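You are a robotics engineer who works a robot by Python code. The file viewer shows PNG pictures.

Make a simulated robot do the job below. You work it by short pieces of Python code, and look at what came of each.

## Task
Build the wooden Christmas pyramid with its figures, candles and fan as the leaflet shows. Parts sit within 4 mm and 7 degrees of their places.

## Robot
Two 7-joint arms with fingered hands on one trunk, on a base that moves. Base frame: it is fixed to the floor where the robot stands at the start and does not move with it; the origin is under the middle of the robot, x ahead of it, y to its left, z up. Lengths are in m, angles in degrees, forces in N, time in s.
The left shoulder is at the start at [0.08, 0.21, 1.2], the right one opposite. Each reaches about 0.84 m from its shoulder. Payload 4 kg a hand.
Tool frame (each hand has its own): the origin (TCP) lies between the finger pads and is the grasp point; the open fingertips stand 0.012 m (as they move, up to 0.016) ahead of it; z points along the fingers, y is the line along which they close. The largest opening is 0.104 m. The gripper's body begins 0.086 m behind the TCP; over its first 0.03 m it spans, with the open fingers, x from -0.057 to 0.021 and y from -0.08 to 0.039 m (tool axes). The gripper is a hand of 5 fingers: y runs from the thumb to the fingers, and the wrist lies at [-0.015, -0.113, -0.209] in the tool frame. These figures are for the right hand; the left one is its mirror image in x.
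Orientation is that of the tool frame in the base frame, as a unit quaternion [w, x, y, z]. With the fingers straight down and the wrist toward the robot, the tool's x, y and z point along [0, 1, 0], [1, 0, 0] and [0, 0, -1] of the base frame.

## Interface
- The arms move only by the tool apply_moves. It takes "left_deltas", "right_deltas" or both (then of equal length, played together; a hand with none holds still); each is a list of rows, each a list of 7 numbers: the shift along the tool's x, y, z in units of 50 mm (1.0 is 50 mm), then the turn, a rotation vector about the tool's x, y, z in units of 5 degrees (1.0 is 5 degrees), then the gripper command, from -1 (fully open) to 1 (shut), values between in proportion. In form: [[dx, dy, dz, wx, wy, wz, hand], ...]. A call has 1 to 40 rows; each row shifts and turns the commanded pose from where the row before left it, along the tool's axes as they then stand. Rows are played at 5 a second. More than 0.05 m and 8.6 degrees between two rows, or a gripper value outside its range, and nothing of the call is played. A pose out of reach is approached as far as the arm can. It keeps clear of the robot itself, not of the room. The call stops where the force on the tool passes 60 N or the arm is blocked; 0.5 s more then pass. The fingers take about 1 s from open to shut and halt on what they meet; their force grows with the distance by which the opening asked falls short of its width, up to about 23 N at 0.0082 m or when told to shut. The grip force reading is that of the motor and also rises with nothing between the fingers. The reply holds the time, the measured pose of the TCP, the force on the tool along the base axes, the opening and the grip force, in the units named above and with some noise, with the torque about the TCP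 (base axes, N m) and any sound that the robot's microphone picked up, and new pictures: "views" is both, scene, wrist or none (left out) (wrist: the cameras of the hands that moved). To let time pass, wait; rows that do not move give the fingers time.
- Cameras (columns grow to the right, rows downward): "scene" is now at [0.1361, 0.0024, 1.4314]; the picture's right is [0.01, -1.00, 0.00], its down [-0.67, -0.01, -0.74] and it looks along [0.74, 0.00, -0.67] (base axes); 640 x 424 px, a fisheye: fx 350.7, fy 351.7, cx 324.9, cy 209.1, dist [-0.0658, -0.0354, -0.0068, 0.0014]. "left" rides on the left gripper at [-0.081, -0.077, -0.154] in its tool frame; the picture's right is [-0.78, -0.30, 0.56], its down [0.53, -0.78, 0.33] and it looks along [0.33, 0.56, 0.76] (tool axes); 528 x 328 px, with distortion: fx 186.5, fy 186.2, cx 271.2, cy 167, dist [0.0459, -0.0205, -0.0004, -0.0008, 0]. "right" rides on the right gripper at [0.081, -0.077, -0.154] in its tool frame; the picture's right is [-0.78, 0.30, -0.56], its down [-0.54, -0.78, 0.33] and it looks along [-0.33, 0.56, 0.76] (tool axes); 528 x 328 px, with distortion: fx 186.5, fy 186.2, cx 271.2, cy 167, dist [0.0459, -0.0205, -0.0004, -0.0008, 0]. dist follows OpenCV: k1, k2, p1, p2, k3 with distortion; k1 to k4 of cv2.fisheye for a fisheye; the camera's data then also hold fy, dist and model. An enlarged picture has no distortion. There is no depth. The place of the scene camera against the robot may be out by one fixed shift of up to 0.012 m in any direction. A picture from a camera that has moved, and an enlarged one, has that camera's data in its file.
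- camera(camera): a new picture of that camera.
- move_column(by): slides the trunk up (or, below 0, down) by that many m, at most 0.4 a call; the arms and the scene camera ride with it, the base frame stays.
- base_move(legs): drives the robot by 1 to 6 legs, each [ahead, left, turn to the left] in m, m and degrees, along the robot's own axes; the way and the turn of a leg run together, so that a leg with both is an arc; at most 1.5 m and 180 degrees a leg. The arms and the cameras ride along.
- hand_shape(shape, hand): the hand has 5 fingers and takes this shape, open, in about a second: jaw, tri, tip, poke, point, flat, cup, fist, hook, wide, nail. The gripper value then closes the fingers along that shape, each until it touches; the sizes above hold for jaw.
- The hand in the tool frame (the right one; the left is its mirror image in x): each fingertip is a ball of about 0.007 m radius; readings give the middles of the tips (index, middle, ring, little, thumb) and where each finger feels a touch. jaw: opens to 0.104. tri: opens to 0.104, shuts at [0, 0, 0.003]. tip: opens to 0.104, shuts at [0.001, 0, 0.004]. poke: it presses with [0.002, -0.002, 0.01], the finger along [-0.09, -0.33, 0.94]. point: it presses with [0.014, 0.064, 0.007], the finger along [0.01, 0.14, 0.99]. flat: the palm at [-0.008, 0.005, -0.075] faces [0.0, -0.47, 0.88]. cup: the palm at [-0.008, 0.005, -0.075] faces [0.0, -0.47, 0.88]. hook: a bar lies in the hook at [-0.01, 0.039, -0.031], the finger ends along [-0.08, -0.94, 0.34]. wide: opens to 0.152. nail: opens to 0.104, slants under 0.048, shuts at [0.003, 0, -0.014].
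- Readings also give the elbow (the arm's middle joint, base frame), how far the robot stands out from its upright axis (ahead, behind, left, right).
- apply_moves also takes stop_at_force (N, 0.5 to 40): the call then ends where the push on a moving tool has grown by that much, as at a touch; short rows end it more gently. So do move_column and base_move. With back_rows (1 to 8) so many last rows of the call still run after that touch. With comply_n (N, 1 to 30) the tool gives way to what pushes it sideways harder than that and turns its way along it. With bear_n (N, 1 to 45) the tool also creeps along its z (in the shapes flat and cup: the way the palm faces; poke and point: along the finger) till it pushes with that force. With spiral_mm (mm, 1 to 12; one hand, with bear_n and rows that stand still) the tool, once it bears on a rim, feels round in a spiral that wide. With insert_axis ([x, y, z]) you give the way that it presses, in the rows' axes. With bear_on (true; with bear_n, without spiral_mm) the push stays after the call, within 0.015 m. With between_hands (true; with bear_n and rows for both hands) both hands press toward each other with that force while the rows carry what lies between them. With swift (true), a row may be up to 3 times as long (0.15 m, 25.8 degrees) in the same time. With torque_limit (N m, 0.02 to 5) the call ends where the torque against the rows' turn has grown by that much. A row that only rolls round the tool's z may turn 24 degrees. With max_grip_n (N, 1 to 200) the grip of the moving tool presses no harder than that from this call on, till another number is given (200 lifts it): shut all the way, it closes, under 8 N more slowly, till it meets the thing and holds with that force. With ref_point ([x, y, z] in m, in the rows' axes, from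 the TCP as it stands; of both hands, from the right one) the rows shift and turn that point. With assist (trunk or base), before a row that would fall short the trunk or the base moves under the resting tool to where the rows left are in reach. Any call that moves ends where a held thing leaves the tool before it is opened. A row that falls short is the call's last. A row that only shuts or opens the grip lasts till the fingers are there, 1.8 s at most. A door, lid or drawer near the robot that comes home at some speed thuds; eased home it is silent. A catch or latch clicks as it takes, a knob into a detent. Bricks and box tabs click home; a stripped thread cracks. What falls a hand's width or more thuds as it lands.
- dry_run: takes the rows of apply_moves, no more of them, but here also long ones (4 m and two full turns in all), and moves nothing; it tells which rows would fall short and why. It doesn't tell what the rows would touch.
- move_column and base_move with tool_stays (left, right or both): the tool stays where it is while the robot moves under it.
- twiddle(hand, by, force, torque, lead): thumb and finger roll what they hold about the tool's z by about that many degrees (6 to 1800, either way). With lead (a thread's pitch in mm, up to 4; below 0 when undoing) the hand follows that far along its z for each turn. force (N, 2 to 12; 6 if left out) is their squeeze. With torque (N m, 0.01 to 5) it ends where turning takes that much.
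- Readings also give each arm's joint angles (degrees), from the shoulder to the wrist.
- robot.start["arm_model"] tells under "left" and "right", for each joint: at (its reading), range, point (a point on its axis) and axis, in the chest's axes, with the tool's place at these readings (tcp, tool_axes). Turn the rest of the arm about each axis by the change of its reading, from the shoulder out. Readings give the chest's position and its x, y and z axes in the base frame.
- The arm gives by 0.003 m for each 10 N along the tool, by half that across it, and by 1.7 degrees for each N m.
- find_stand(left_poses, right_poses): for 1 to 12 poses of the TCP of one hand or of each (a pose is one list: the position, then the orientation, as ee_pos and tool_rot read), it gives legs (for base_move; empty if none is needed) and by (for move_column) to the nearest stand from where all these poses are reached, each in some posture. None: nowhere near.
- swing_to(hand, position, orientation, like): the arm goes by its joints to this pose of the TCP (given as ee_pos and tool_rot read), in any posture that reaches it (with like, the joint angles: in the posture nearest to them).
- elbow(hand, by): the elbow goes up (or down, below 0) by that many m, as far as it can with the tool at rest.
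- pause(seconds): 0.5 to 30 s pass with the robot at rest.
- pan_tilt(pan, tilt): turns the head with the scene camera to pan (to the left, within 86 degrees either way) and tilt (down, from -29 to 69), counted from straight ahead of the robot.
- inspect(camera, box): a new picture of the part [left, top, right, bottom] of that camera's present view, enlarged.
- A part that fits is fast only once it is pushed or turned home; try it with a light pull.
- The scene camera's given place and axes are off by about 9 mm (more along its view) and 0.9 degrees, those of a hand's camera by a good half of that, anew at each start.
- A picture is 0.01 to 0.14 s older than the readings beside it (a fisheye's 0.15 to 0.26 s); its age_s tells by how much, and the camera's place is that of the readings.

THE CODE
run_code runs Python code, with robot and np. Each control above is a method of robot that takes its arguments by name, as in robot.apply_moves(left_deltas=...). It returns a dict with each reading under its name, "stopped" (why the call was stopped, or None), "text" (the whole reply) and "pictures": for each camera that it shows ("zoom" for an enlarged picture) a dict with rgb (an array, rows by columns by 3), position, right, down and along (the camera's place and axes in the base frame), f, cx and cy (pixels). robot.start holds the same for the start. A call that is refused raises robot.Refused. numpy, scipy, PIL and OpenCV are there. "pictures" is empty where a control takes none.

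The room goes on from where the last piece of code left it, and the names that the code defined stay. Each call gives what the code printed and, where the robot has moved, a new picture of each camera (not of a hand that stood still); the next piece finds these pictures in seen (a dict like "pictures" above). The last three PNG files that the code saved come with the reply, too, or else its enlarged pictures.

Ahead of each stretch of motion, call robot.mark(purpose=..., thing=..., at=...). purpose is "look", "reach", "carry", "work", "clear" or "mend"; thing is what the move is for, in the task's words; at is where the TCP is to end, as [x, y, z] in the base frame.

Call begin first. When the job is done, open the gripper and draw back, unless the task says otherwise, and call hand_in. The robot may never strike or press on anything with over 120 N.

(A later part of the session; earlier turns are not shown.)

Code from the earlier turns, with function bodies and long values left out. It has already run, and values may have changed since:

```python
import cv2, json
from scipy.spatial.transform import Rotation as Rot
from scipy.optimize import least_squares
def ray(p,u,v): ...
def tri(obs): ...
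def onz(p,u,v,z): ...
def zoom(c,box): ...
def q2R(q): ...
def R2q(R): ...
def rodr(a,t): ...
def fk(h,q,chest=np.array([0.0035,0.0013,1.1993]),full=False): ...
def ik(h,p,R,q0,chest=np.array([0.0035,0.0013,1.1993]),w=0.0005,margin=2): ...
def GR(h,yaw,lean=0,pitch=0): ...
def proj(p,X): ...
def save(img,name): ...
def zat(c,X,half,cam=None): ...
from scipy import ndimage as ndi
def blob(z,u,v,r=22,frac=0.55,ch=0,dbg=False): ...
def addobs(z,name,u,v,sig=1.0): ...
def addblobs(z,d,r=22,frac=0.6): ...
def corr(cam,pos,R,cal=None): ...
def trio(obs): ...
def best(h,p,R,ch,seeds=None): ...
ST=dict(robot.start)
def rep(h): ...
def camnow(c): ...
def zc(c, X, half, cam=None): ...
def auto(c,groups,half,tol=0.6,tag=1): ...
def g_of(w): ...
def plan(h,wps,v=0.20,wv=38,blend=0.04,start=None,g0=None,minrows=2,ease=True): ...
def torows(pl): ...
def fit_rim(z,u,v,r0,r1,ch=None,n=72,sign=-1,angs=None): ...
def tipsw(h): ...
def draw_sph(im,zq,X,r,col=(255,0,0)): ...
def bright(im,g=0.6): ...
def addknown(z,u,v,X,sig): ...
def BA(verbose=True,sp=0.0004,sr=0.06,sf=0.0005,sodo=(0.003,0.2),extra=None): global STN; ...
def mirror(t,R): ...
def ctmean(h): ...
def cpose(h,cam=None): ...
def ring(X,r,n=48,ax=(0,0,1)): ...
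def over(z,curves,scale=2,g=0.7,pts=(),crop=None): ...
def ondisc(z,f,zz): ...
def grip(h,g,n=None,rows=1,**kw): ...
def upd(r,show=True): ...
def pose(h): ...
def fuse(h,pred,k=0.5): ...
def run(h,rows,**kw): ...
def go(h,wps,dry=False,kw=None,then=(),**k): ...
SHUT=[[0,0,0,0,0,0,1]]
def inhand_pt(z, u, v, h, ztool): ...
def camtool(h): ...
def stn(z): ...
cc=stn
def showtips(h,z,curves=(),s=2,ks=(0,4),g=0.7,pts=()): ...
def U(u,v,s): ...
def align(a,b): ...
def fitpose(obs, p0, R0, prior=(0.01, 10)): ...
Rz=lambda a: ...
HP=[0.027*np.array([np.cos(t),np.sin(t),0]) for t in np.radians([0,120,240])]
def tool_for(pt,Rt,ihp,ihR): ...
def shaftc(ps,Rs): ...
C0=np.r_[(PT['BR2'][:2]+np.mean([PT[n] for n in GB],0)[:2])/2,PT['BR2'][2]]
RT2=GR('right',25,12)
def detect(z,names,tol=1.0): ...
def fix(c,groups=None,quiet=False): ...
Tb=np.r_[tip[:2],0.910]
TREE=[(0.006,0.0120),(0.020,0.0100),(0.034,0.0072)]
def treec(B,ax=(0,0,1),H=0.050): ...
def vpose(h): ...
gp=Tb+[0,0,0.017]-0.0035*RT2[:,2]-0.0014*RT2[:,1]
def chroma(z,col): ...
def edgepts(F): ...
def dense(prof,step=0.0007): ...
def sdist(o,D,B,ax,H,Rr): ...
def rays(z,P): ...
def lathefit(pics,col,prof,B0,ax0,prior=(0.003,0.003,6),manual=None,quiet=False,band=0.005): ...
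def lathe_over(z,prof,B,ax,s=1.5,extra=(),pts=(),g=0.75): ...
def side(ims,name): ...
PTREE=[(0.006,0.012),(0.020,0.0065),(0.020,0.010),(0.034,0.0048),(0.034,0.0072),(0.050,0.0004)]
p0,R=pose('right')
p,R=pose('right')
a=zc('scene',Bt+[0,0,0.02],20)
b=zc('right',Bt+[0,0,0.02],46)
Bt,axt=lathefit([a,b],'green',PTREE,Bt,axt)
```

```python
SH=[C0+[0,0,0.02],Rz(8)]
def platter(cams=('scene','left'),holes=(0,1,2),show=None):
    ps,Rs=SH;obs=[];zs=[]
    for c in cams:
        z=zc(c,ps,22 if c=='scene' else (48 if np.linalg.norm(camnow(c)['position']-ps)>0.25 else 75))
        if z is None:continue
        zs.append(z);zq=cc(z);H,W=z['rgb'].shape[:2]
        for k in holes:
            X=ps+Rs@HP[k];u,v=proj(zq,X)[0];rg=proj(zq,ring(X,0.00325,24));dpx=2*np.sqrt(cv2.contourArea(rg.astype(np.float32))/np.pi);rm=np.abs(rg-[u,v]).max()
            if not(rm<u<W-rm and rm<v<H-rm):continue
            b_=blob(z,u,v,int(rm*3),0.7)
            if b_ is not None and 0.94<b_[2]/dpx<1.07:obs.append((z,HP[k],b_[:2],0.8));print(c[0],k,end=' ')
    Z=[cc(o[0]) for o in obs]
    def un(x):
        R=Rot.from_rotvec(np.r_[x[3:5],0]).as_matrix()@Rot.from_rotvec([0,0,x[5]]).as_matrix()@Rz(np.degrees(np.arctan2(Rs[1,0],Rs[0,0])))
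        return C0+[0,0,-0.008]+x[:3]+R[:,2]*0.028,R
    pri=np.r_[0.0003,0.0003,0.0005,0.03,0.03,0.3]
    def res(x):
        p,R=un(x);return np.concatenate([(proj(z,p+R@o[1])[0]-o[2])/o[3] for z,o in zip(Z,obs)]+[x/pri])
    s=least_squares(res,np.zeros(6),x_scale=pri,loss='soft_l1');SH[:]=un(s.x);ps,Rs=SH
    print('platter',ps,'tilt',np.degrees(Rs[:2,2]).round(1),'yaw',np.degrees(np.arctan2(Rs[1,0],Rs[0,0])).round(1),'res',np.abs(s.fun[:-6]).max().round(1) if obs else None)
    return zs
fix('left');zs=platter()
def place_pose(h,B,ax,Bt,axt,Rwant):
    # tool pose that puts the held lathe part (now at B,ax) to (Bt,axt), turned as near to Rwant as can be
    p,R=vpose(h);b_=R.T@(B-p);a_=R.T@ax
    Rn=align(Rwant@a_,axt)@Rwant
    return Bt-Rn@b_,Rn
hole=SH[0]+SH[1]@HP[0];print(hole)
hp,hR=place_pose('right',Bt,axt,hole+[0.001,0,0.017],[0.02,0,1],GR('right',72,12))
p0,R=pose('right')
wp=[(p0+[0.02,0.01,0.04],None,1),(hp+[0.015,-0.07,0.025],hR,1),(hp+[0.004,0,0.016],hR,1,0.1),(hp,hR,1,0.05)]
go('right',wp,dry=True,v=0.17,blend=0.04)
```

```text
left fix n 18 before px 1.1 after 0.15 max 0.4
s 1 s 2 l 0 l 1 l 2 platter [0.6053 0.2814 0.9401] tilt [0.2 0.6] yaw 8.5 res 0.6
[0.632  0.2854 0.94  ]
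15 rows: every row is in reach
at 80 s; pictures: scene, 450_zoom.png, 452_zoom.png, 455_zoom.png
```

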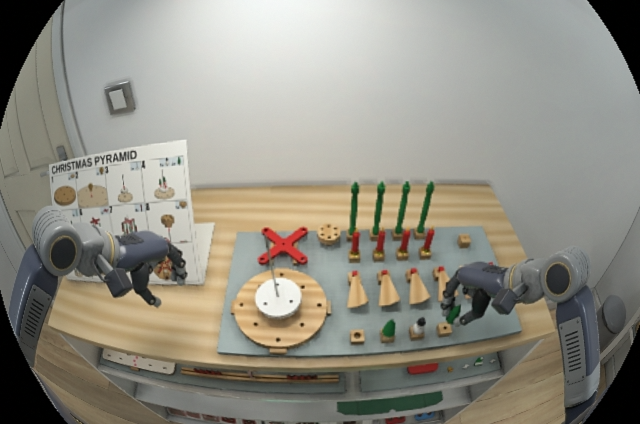

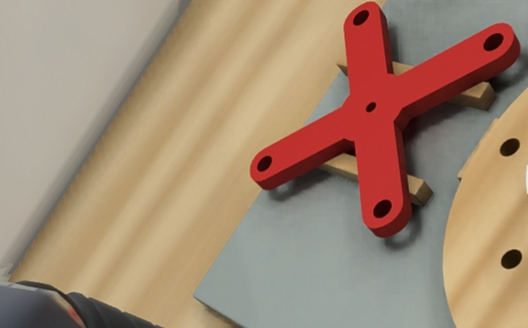

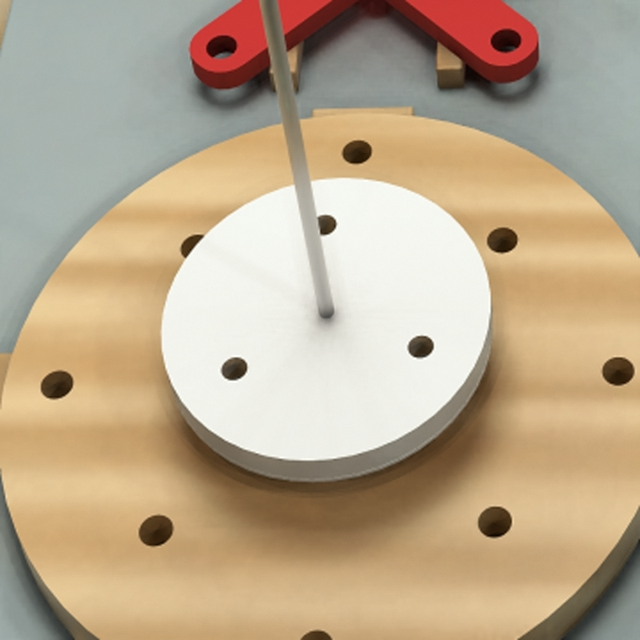

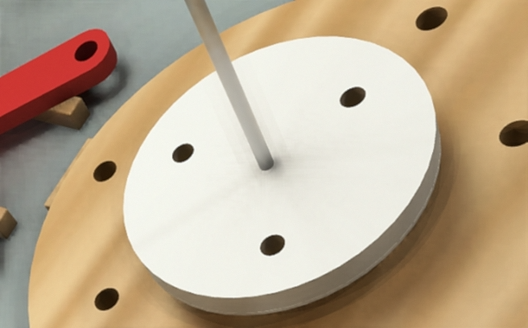

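```python
def held(h,B,ax):
    p,R=vpose(h);HELD[h]=(R.T@(B-p),R.T@ax)
HELD={}
def heldnow(h):
    p,R=vpose(h);return p+R@HELD[h][0],R@HELD[h][1]
held('right',Bt,axt)
r=go('right',wp,v=0.17,blend=0.04)
fix('scene');fix('right');fix('left');zs=platter(('scene','left','right'))
Bt,axt=heldnow('right');print('pred',Bt,np.degrees(axt[:2]))
a=zc('scene',Bt+[0,0,0.012],20);b=zc('right',Bt+[0,0,0.012],46);c=zc('left',Bt+[0,0,0.012],44)
Bt,axt=lathefit([a,b,c],'green',PTREE,Bt,axt)
hole=SH[0]+SH[1]@HP[0];print('hole',hole,'peg tip',Bt-0.008*axt)
ex=[ring(hole,0.00325),ring(Bt-0.008*axt,0.003)]
side([lathe_over(a,PTREE,Bt,axt,1.0,ex),lathe_over(b,PTREE,Bt,axt,1.9,ex)],'a.png');save(lathe_over(c,PTREE,Bt,axt,2,ex),'b.png')
```

```text
right est [0.6338 0.286  0.9769] meas-pred mm [-0.4 -0.7  1.3] deg [0.2 0.  0.1] F [0.1, -0.1, -0.4] T [0.01, 0.01, -0.02] w 0.0148 gf 12.0 q [  6  66 -65  64  79 -69 -21] t 84.6
  touch [[0.0054, 0.007, 0.0033], [-0.0061, 0.0104, 0.0057], None, None, [-0.0002, -0.0093, 0.0027]] tips [[0.009, 0.0096, 0.0034], [-0.008, 0.0126, 0.0044], [-0.0008, -0.0143, 0.0014]]
scene fix n 13 before px 0.3 after 0.14 max 0.5
right fix n 12 before px 5.8 after 0.15 max 0.5
left fix n 9 before px 1.1 after 0.2 max 0.5
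s 1 s 2 l 0 l 1 l 2 r 1 r 2 platter [0.6053 0.2814 0.9402] tilt [0.2 0.6] yaw 8.5 res 0.6
pred [0.6339 0.2857 0.9589] [ 1.0229 -0.29  ]
lathe B [0.6343 0.286  0.9584] tilt deg [ 1.5 -0.5] sd [0.13 0.08 0.19] [0.35 0.33] inl [0.46, 0.71, 0.67]
hole [0.632  0.2854 0.9401] peg tip [0.6341 0.2861 0.9504]
at 85 s; pictures: scene, right, a.png, b.png
```

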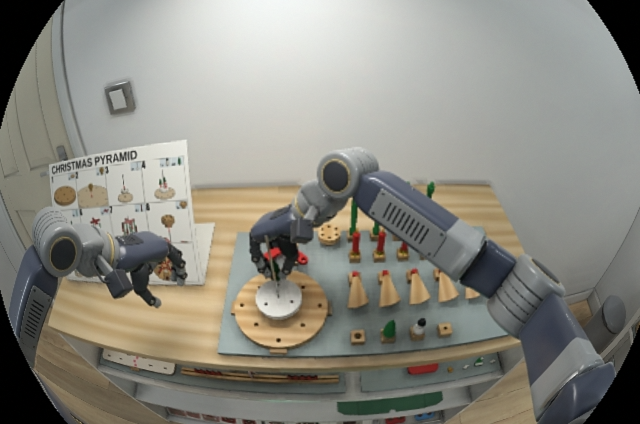

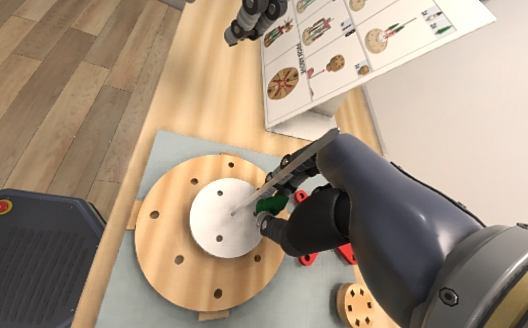

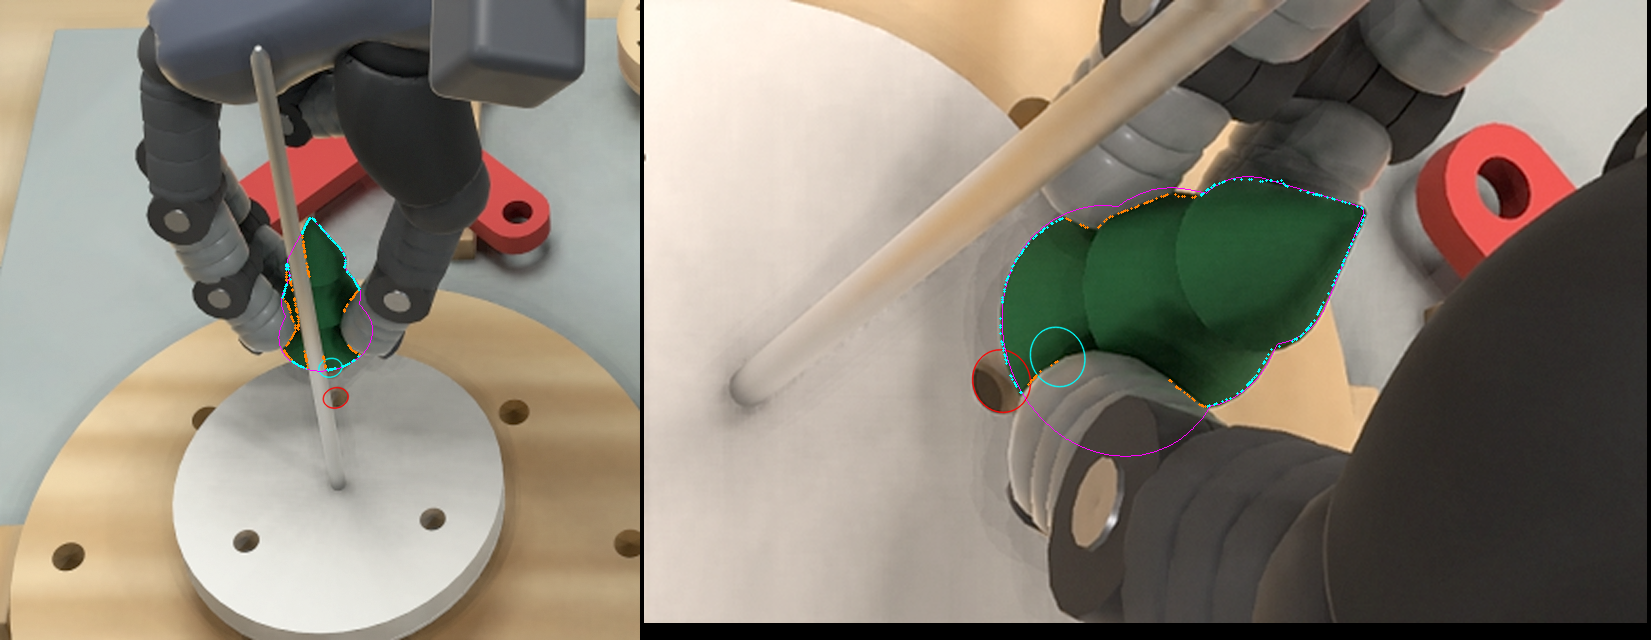

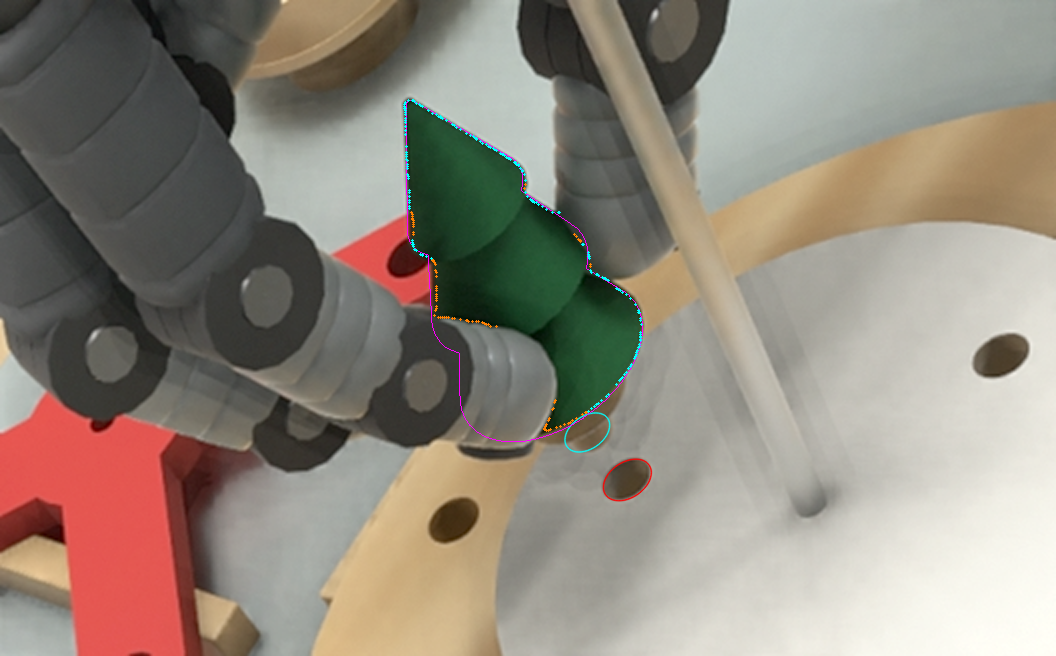

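```python
PTREE=[(0.006,0.012),(0.020,0.0060),(0.020,0.0095),(0.034,0.0045),(0.034,0.0071),(0.050,0.0004)]
def meas_lathe(h,col,prof,cams=('scene','left','right'),hc=0.012,halfs=None,ex=None,name='a.png',prior=(0.002,0.002,3),fixes=True):
    if fixes:
        for c in cams:fix(c,quiet=True)
    B,ax=heldnow(h);zs=[]
    for c in cams:
        z=zc(c,B+hc*ax,(halfs or {}).get(c,20 if c=='scene' else 46))
        if z is not None:zs.append(z)
    B,ax=lathefit(zs,col,prof,B,ax,prior=prior);held(h,B,ax)
    e=ex(B,ax) if ex else ()
    side([lathe_over(z,prof,B,ax,0.75 if z['cam']=='scene' else 1.2,e) for z in zs],name)
    return B,ax
def shift(h,d,v=0.02,g=1,**kw):
    p0,R=pose(h);return go(h,[(p0+np.array(d),None,g,v)],blend=0,kw=kw)
held('right',Bt,axt)
tip=Bt-0.008*axt;d=hole+[0,0,0.003]-tip;print(d)
r=shift('right',d)
Bt,axt=meas_lathe('right','green',PTREE,ex=lambda B,ax:[ring(hole,0.00325),ring(B-0.008*ax,0.003)])
tip=Bt-0.008*axt;d=hole-tip;print('left to go',d*1e3)
if np.hypot(*d[:2])<0.0009:
    p0,R=pose('right')
    r=go('right',[(p0+[d[0],d[1],d[2]],None,1,0.012),(p0+[d[0],d[1],d[2]-0.0095],None,1,0.012)],blend=0,kw=dict(stop_at_force=2.5))
    Bt,axt=meas_lathe('right','green',PTREE,name='b.png');zs=platter(('scene','left','right'),holes=(1,2));print('seat error',(Bt-SH[0]-SH[1]@HP[0])*1e3)
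```

```text
[-0.002  -0.0007 -0.0073]
right est [0.6317 0.2855 0.9703] meas-pred mm [-0.   0.4  1.6] deg [0.1 0.  0.1] F [0.2, 0.2, 0.1] T [0.01, -0.01, 0.01] w 0.0154 gf 12.2 q [  7  65 -65  65  78 -68 -21] t 85.6
  touch [[0.0053, 0.0061, 0.0042], [-0.0061, 0.0103, 0.0063], None, None, [-0.0002, -0.0098, 0.003]] tips [[0.009, 0.0096, 0.0034], [-0.0089, 0.0131, 0.0025], [0.0007, -0.0159, 0.0006]]
lathe B [0.6318 0.2849 0.9519] tilt deg [ 1.6 -0.1] sd [0.12 0.08 0.19] [0.35 0.32] inl [0.31, 0.72, 0.8]
left to go [ 0.3993  0.4464 -3.8117]
STOPPED: stopped in row 7 (right hand): the force on the tool changed by as much as was asked; the commanded pose now lies on the row's line, as far along as the tool got
right est [0.633  0.2856 0.959 ] meas-pred mm [ 0.8 -0.2  2.1] deg [0. 0. 0.] F [0.3, -1.2, 0.4] T [-0.01, -0.02, -0.01] w 0.0155 gf 12.2 q [  6  64 -65  64  78 -67 -22] t 87.7
  touch [[0.0053, 0.0067, 0.0041], [-0.0059, 0.0097, 0.0056], None, None, [0.0, -0.0099, 0.0029]] tips [[0.009, 0.0096, 0.0034], [-0.0089, 0.0131, 0.0025], [0.0007, -0.0159, 0.0006]]
lathe B [0.6334 0.2852 0.9406] tilt deg [ 1.4 -0. ] sd [0.12 0.07 0.17] [0.35 0.32] inl [0.43, 0.81, 0.77]
s 1 s 2 l 1 l 2 r 1 r 2 platter [0.6064 0.2811 0.9403] tilt [2.7 0. ] yaw 8.7 res 0.7
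seat error [0.2979 0.0078 1.5   ]
at 88 s; pictures: scene, right, a.png, b.png
```

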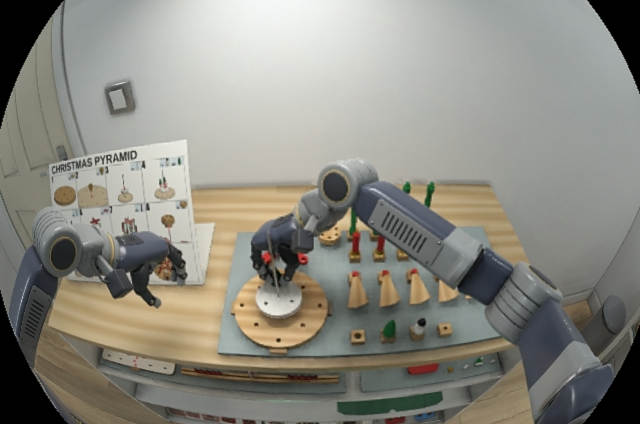

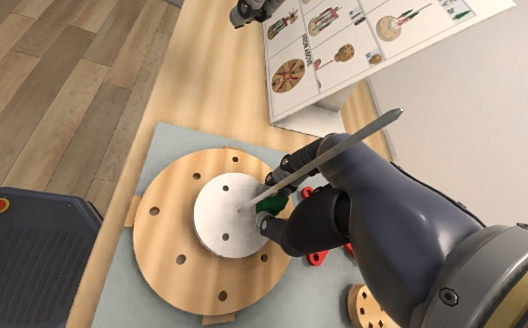

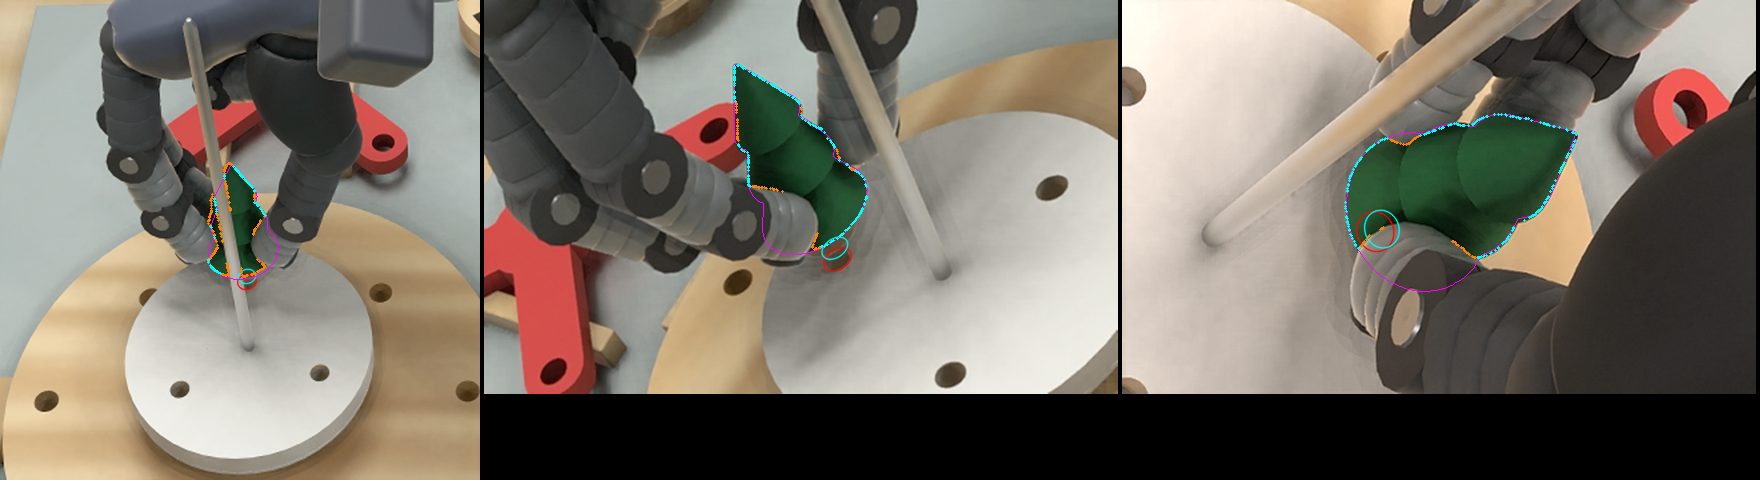

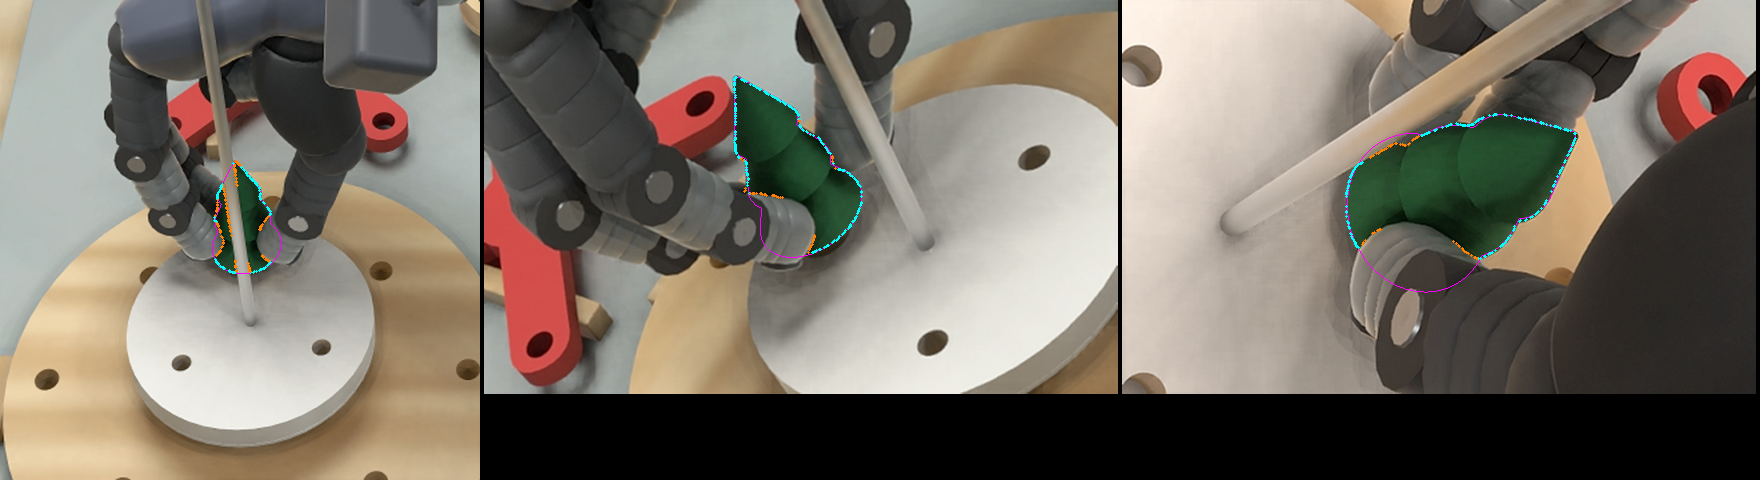

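```python
def release(h,w,rows=1):
    return run(h,[[0,0,0,0,0,0,g_of(w)]]*rows)
p0,R=pose('right')
Sb=np.array([0.5497,0.029,0.910])
robot.mark(purpose='clear',thing='tree',at=[float(x) for x in p0+[0.012,-0.005,0.055]])
release('right',0.036)
r=go('right',[(p0+[0.002,0,0.03],None,None,0.08),(p0+[0.012,-0.005,0.055],None,None,0.1),(p0+[0.018,-0.09,0.06],None,None)],blend=0.02,v=0.17)
robot.mark(purpose='reach',thing='snowman',at=[0.5497,0.029,0.93])
r=go('right',[(Sb+[0.01,0.01,0.10],RT2,g_of(0.04)),(Sb+[0,0,0.068],RT2,g_of(0.038),0.08)],blend=0.03,v=0.18)
fix('scene');fix('right');fix('left');zs=platter(holes=(1,2))
hole=SH[0]+SH[1]@HP[0]
a=zc('scene',hole+[0,0,0.02],20);c=zc('left',hole+[0,0,0.02],44)
Bt,axt=lathefit([a,c],'green',PTREE,hole,SH[1][:,2]);print('seat',(Bt-hole)*1e3)
side([lathe_over(a,PTREE,Bt,axt,0.8),lathe_over(c,PTREE,Bt,axt,1.5)],'a.png')
def sph(hc,r,n=13,lo=-80,hi=80):return [(hc+r*np.sin(t),r*np.cos(t)) for t in np.radians(np.linspace(lo,hi,n))]
PSNOW=sph(0.010,0.011,lo=-60,hi=65)+sph(0.025,0.0078,lo=-50,hi=55)+[(0.0315,0.008),(0.033,0.008),(0.033,0.005),(0.0415,0.005)]
a=zc('scene',Sb+[0,0,0.02],18);b=zc('right',Sb+[0,0,0.02],44)
save(lathe_over(a,PSNOW,Sb,np.array([0,0,1.]),3)[600:1300,600:1300],'b.png');save(lathe_over(b,PSNOW,Sb,np.array([0,0,1.]),2),'c.png')
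```

```text
>> left_mean force: [0.12, -0.21, 0.27]
  >> right_mean force: [-0.11, -0.12, 0.29]
right est [0.6329 0.2857 0.959 ] meas-pred mm [-0.   0.1 -0. ] deg [ 0.  0. -0.] F [0.8, 1.2, 0.2] T [0.0, 0.0, 0.02] w 0.0373 gf 0.1 q [  6  64 -66  64  78 -67 -22] t 89.1
right est [0.6504 0.1959 1.0186] meas-pred mm [-0.8  0.4 -0.5] deg [ 0.2  0.  -0. ] F [-0.1, -0.7, 0.3] T [0.01, -0.03, 0.0] w 0.0374 gf 0.1 q [ 18  67 -61  70  82 -78 -27] t 90.9
right est [0.5491 0.0298 0.9789] meas-pred mm [-0.8  1.2  1.2] deg [-0.1 -0.2  0.2] F [0.3, 0.6, -0.5] T [-0.03, -0.03, -0.02] w 0.0401 gf 0.0 q [ 68  43 -76 117  54 -80  11] t 93.5
scene fix n 17 before px 0.5 after 0.15 max 0.5
right fix n 17 before px 2.4 after 0.21 max 0.7
left fix n 18 before px 1.1 after 0.16 max 0.7
s 1 s 2 l 1 l 2 platter [0.606  0.281  0.9402] tilt [ 1.7 -0.1] yaw 8.7 res 0.5
lathe B [0.6332 0.2852 0.9408] tilt deg [ 2.1 -0.2] sd [0.18 0.09 0.22] [0.44 0.3 ] inl [0.68, 0.95]
seat [0.533  0.0442 1.3793]
at 94 s; pictures: scene, right, a.png, b.png, c.png
```

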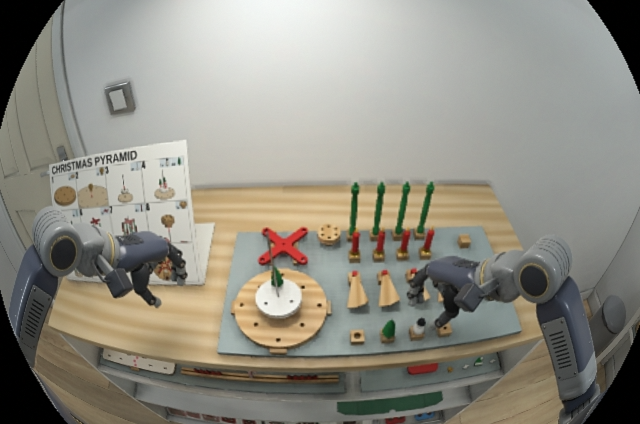

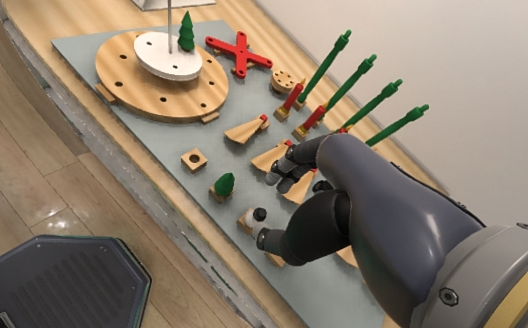

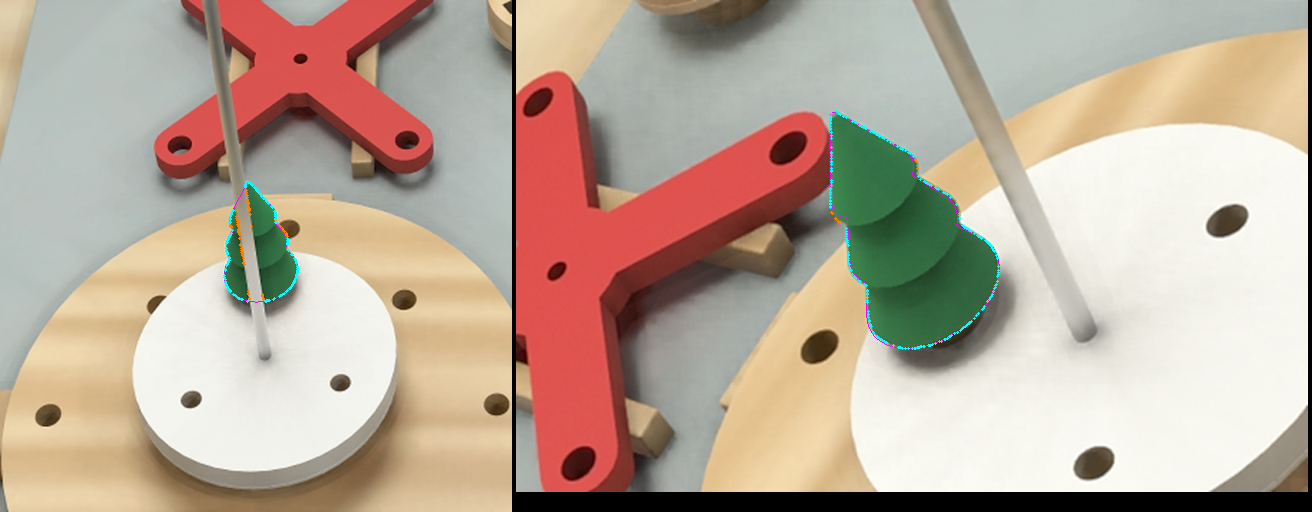

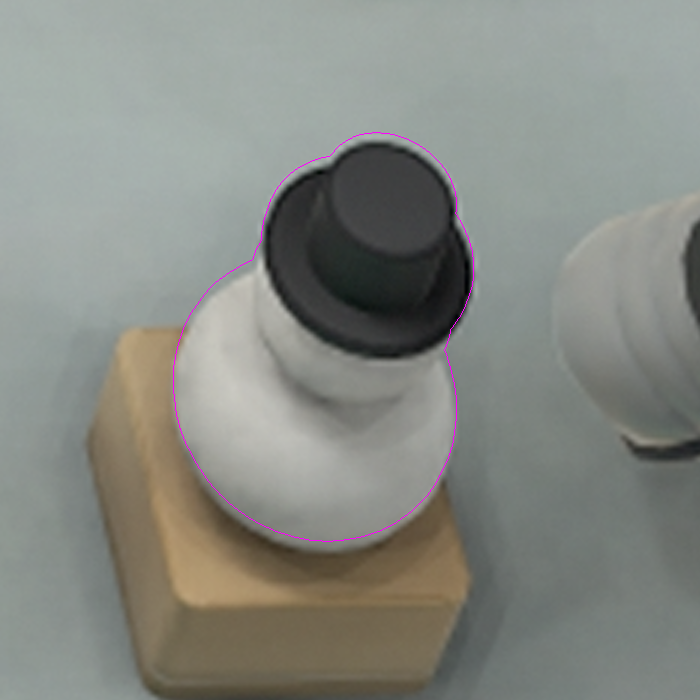

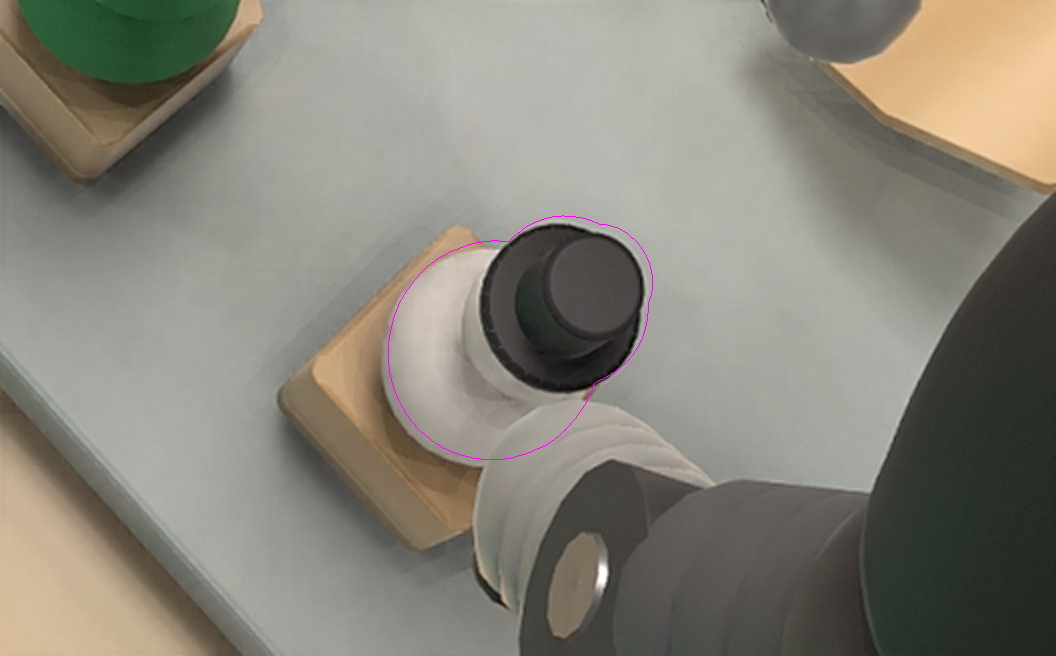

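```python
def M(pts,s,off=(0,0)):return [U(u+off[0],v+off[1],s) for u,v in pts]
ma=M([(375,140),(440,165),(471,270),(455,325),(264,235),(290,180),(176,390),(200,470),(260,532),(330,550),(410,520),(455,430),(215,290)],3,(600,600))
mb=M([(382,360),(410,430),(460,463),(410,280),(470,249),(555,223),(510,243),(645,290),(625,245),(630,355),(600,382)],2)
Bs,axs=lathefit([a,b],None,PSNOW,Sb,[0,0,1],prior=(0.003,0.003,1),manual=[ma,mb])
RSN=GR('right',25,10)
gp=Bs+[0,0,0.021]-0.0035*RSN[:,2]-0.0016*RSN[:,1]
r=go('right',[(gp+[0,0,0.025],RSN,g_of(0.034)),(gp,RSN,g_of(0.034),0.05)],v=0.08,blend=0.01,then=SHUT,kw=dict(max_grip_n=10))
fix('right');held('right',Bs,np.array([0,0,1.]))
p0,R=pose('right')
robot.mark(purpose='carry',thing='snowman',at=[0.596,0.256,0.965])
if ST.get('right_touch') and sum(t is not None for t in ST['right_touch'])>=3:
    r=go('right',[(p0+[0,0,0.012],None,1,0.025),(p0+[0,0,0.03],None,1,0.05)],blend=0)
fix('scene');fix('right');Bs,axs=heldnow('right')
a=zc('scene',Bs+[0,0,0.02],18);b=zc('right',Bs+[0,0,0.02],44)
save(lathe_over(a,PSNOW,Bs,axs,3)[600:1300,600:1300],'b.png');save(lathe_over(b,PSNOW,Bs,axs,2),'c.png')
```

```text
lathe B [0.5488 0.0291 0.9104] tilt deg [ 0.1 -0.1] sd [0.38 0.17 0.77] [0.48 0.46] inl [1.0, 0.91]
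right est [0.5478 0.0271 0.9347] meas-pred mm [ 0.6 -1.8 -0.4] deg [ 0.1  0.  -0.3] F [1.9, 0.6, -0.1] T [0.0, -0.07, -0.01] w 0.0098 gf 7.1 q [ 75  36 -84 115  47 -75   6] t 96.5
  touch [[0.0042, 0.0056, 0.0016], [-0.0039, 0.0109, 0.0109], None, None, [0.0001, -0.0043, 0.0009]] tips [[0.0082, 0.0086, 0.003], [-0.0086, 0.0137, 0.0044], [0.0003, -0.0105, 0.0015]]
right fix n 17 before px 3.6 after 0.18 max 0.6
right est [0.5479 0.0271 0.9644] meas-pred mm [ 0.2 -0.2 -0.7] deg [ 0.1  0.1 -0.1] F [0.5, 0.3, -0.7] T [0.01, 0.0, 0.04] w 0.0088 gf 6.9 q [ 70  40 -79 117  50 -79  10] t 98.1
  touch [[0.0039, 0.0047, 0.0025], [-0.0052, 0.0086, 0.0032], None, None, [0.0005, -0.0041, 0.0018]] tips [[0.0092, 0.0088, 0.0042], [-0.008, 0.0124, 0.0043], [0.001, -0.0097, 0.0026]]
scene fix n 17 before px 0.4 after 0.16 max 0.5
right fix n 17 before px 3.5 after 0.21 max 0.5
at 98 s; pictures: scene, right, b.png, c.png
```

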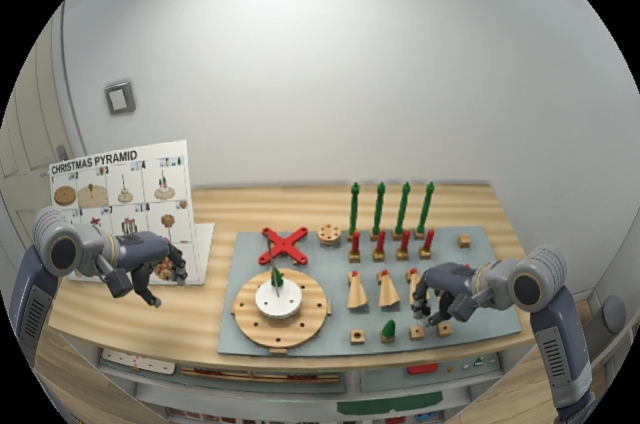

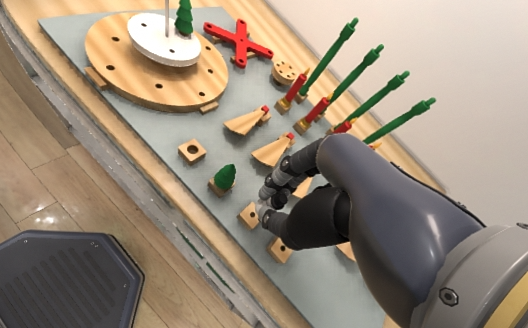

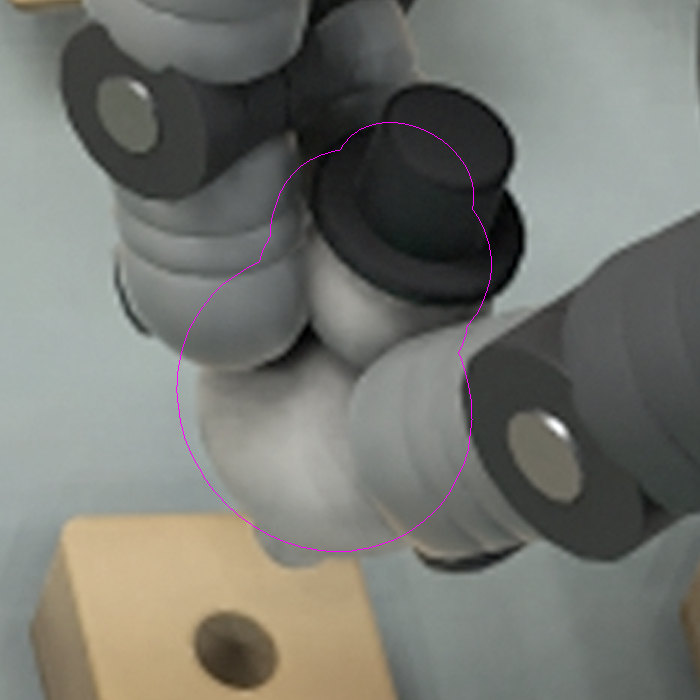

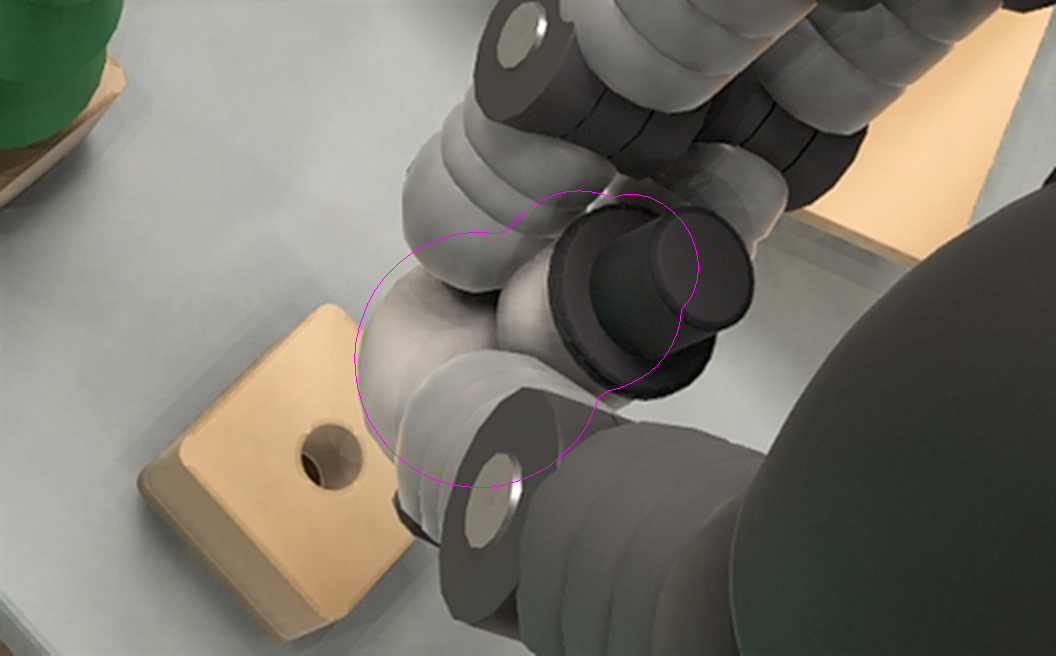

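```python
PSNOW=[(-0.008,0.002),(-0.0065,0.003),(0.0,0.003)]+sph(0.010,0.011,lo=-60,hi=65)+sph(0.025,0.0078,lo=-50,hi=55)+[(0.0315,0.008),(0.033,0.008),(0.033,0.005),(0.0415,0.005)]
ma=M([(440,84),(480,98),(512,145),(524,240),(505,282),(314,195),(388,110),(199,400),(215,475),(250,520),(340,553),(295,567),(265,552),(400,545)],3,(600,600))
mb=M([(700,207),(740,235),(754,290),(710,362),(650,399),(620,204),(360,360),(372,425),(385,295),(420,267),(592,212)],2)
Bs,axs=lathefit([a,b],None,PSNOW,Bs,align([0,0,1],[0.07,-0.15,1])@axs,prior=(0.003,0.003,8),manual=[ma,mb]);held('right',Bs,axs);print(HELD['right'])
side([lathe_over(a,PSNOW,Bs,axs,3)[600:1300,600:1300],lathe_over(b,PSNOW,Bs,axs,2)],'a.png')
hole=SH[0]+SH[1]@HP[2];print(hole,np.degrees(np.arctan2(*(hole-SH[0])[[1,0]])))
for yaw in (-35,-20,-5,10):
    out=(hole-SH[0])/0.027
    hp,hR=place_pose('right',Bs,axs,hole,SH[1][:,2]*[0,0,1]+0.04*out,GR('right',yaw,5))
    print(yaw,[(hR.T@(SH[0]+SH[1][:,2]*h-hp)*1e3).round(0) for h in (0.025,0.06,0.11,0.16)],'tree',(hR.T@(Bt+[0,0,0.03]-hp)*1e3).round(0),best('right',hp,hR,np.array(ST['chest position']))[:2])
```

```text
lathe B [0.5474 0.0293 0.94  ] tilt deg [ 7.6 -4.9] sd [0.47 0.19 0.8 ] [0.44 0.38] inl [0.86, 0.91]
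(array([-0.0019, -0.0003,  0.025 ]), array([ 0.0409,  0.0856, -0.9955]))
[0.5962 0.2559 0.9405] -111.29959357992242
-35 [array([27., -4.,  2.]), array([ 30.,  -1., -33.]), array([ 35.,   4., -82.]), array([  39.,   10., -132.])] tree [46. 15. -1.] (np.float64(6.9630937695898325), array([ -10.3058,   71.9487,  -86.4548,   78.5779,   33.7064, -108.0369,  118.6645]))
-20 [array([27.,  3.,  3.]), array([ 30.,   7., -32.]), array([ 35.,  13., -81.]), array([  39.,   19., -131.])] tree [40. 27.  0.] (np.float64(15.232444126119049), array([ -3.7251,  72.1125, -89.8847,  87.0036,  31.2318, -99.7676, 109.0107]))
-5 [array([26., 10.,  3.]), array([ 29.,  15., -31.]), array([ 33.,  21., -81.]), array([  37.,   27., -130.])] tree [33. 37.  1.] (np.float64(25.596887847353344), array([  3.304 ,  72.4164, -92.7099,  93.5131,  29.6647, -89.4031,  98.1914]))
10 [array([23., 17.,  4.]), array([ 25.,  22., -31.]), array([ 28.,  28., -80.]), array([  32.,   35., -130.])] tree [23. 44.  1.] (np.float64(37.87717117860083), array([ 10.4014,  72.8521, -94.7904,  97.658 ,  30.1062, -77.1228,  85.6088]))
at 98 s; pictures: a.png
```

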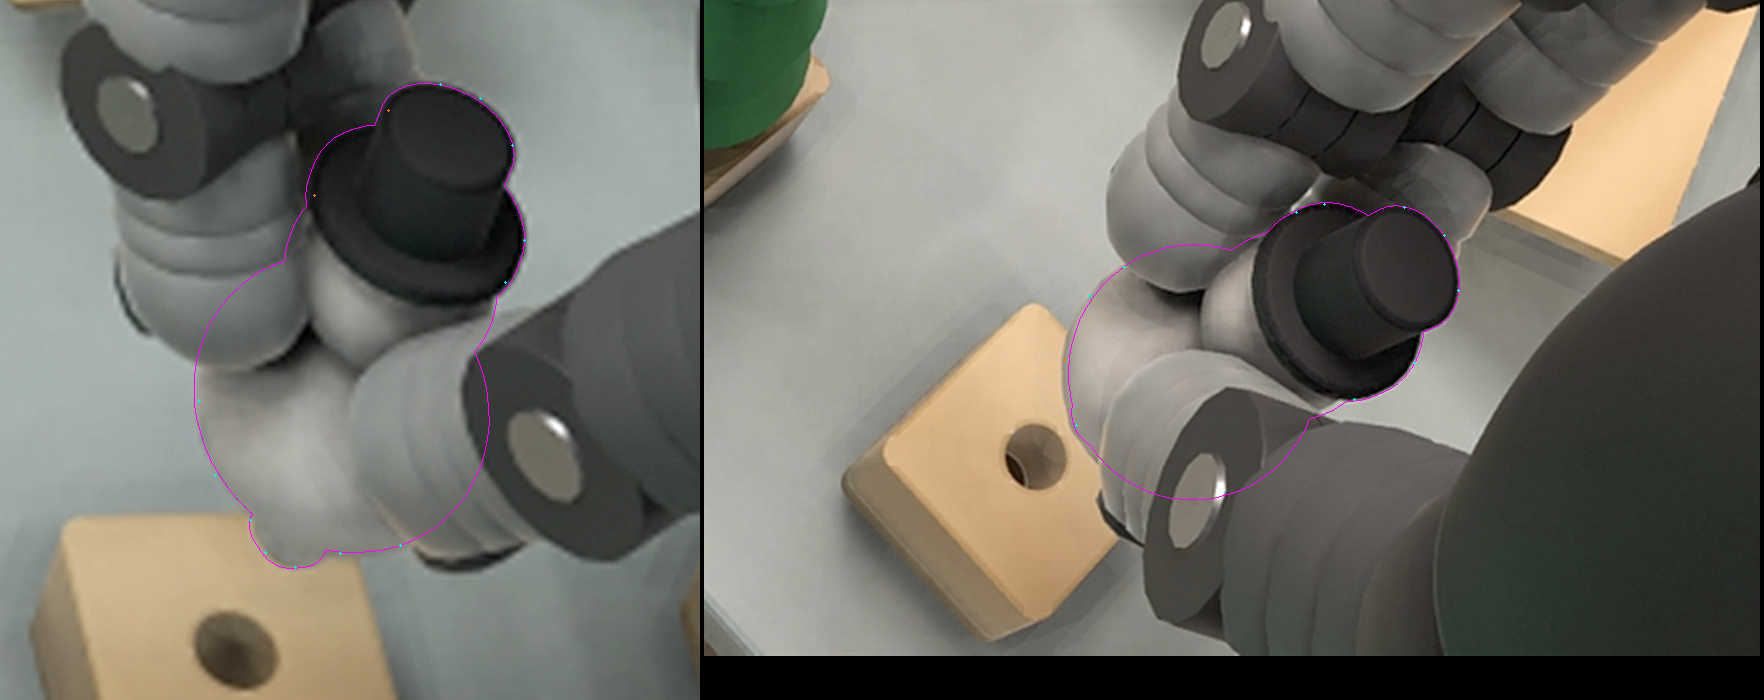

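```python
out=(hole-SH[0])/0.027
hp,hR=place_pose('right',Bs,axs,hole+[0,0,0.015],np.array([0,0,1])+0.035*out,GR('right',-15,5))
p0,R=pose('right')
wp=[(p0+[0.005,0.01,0.048],None,1),(hp+[-0.02,-0.06,0.03],hR,1),(hp+0.005*out+[0,0,0.014],hR,1,0.1),(hp,hR,1,0.05)]
r=go('right',wp,dry=True,v=0.17,blend=0.03)
if 'every row' in r['text']:
    r=go('right',wp,v=0.17,blend=0.03)
    fix('scene');fix('right');fix('left');zs=platter(('scene','left','right'),holes=(1,2))
    Bs,axs=heldnow('right');hole=SH[0]+SH[1]@HP[2];print(Bs,np.degrees(axs[:2]),hole)
    b=zc('right',Bs+[0,0,0.012],44);c=zc('left',Bs+[0,0,0.012],44)
    save(lathe_over(b,PSNOW,Bs,axs,2,[ring(hole,0.00325)]),'b.png');save(lathe_over(c,PSNOW,Bs,axs,3,[ring(hole,0.00325)])[:,400:1200],'c.png')
```

```text
13 rows: every row is in reach
right est [0.5946 0.2575 0.9804] meas-pred mm [ 0.4  1.6 -0.1] deg [-0.2  0.2  0.3] F [-0.8, -0.9, -0.4] T [0.01, 0.01, 0.01] w 0.0077 gf 7.0 q [  -5   56  -70   91   10 -105   87] t 101.0
  touch [[0.0038, 0.0066, 0.0026], [-0.0063, 0.009, 0.004], None, None, [-0.0005, -0.004, 0.0022]] tips [[0.0087, 0.0074, 0.0034], [-0.0102, 0.0124, 0.0038], [0.0005, -0.0094, 0.0022]]
scene fix n 9 before px 0.7 after 0.09 max 0.4
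right fix n 17 before px 5.2 after 0.14 max 0.4
left fix n 18 before px 1.0 after 0.15 max 0.5
l 1 r 1 platter [0.6053 0.2807 0.9405] tilt [ 0.6 -0.8] yaw 7.1 res 0.4
[0.5964 0.2547 0.9558] [-0.5108 -1.5368] [0.5948 0.2558 0.9403]
at 101 s; pictures: scene, right, b.png, c.png
```

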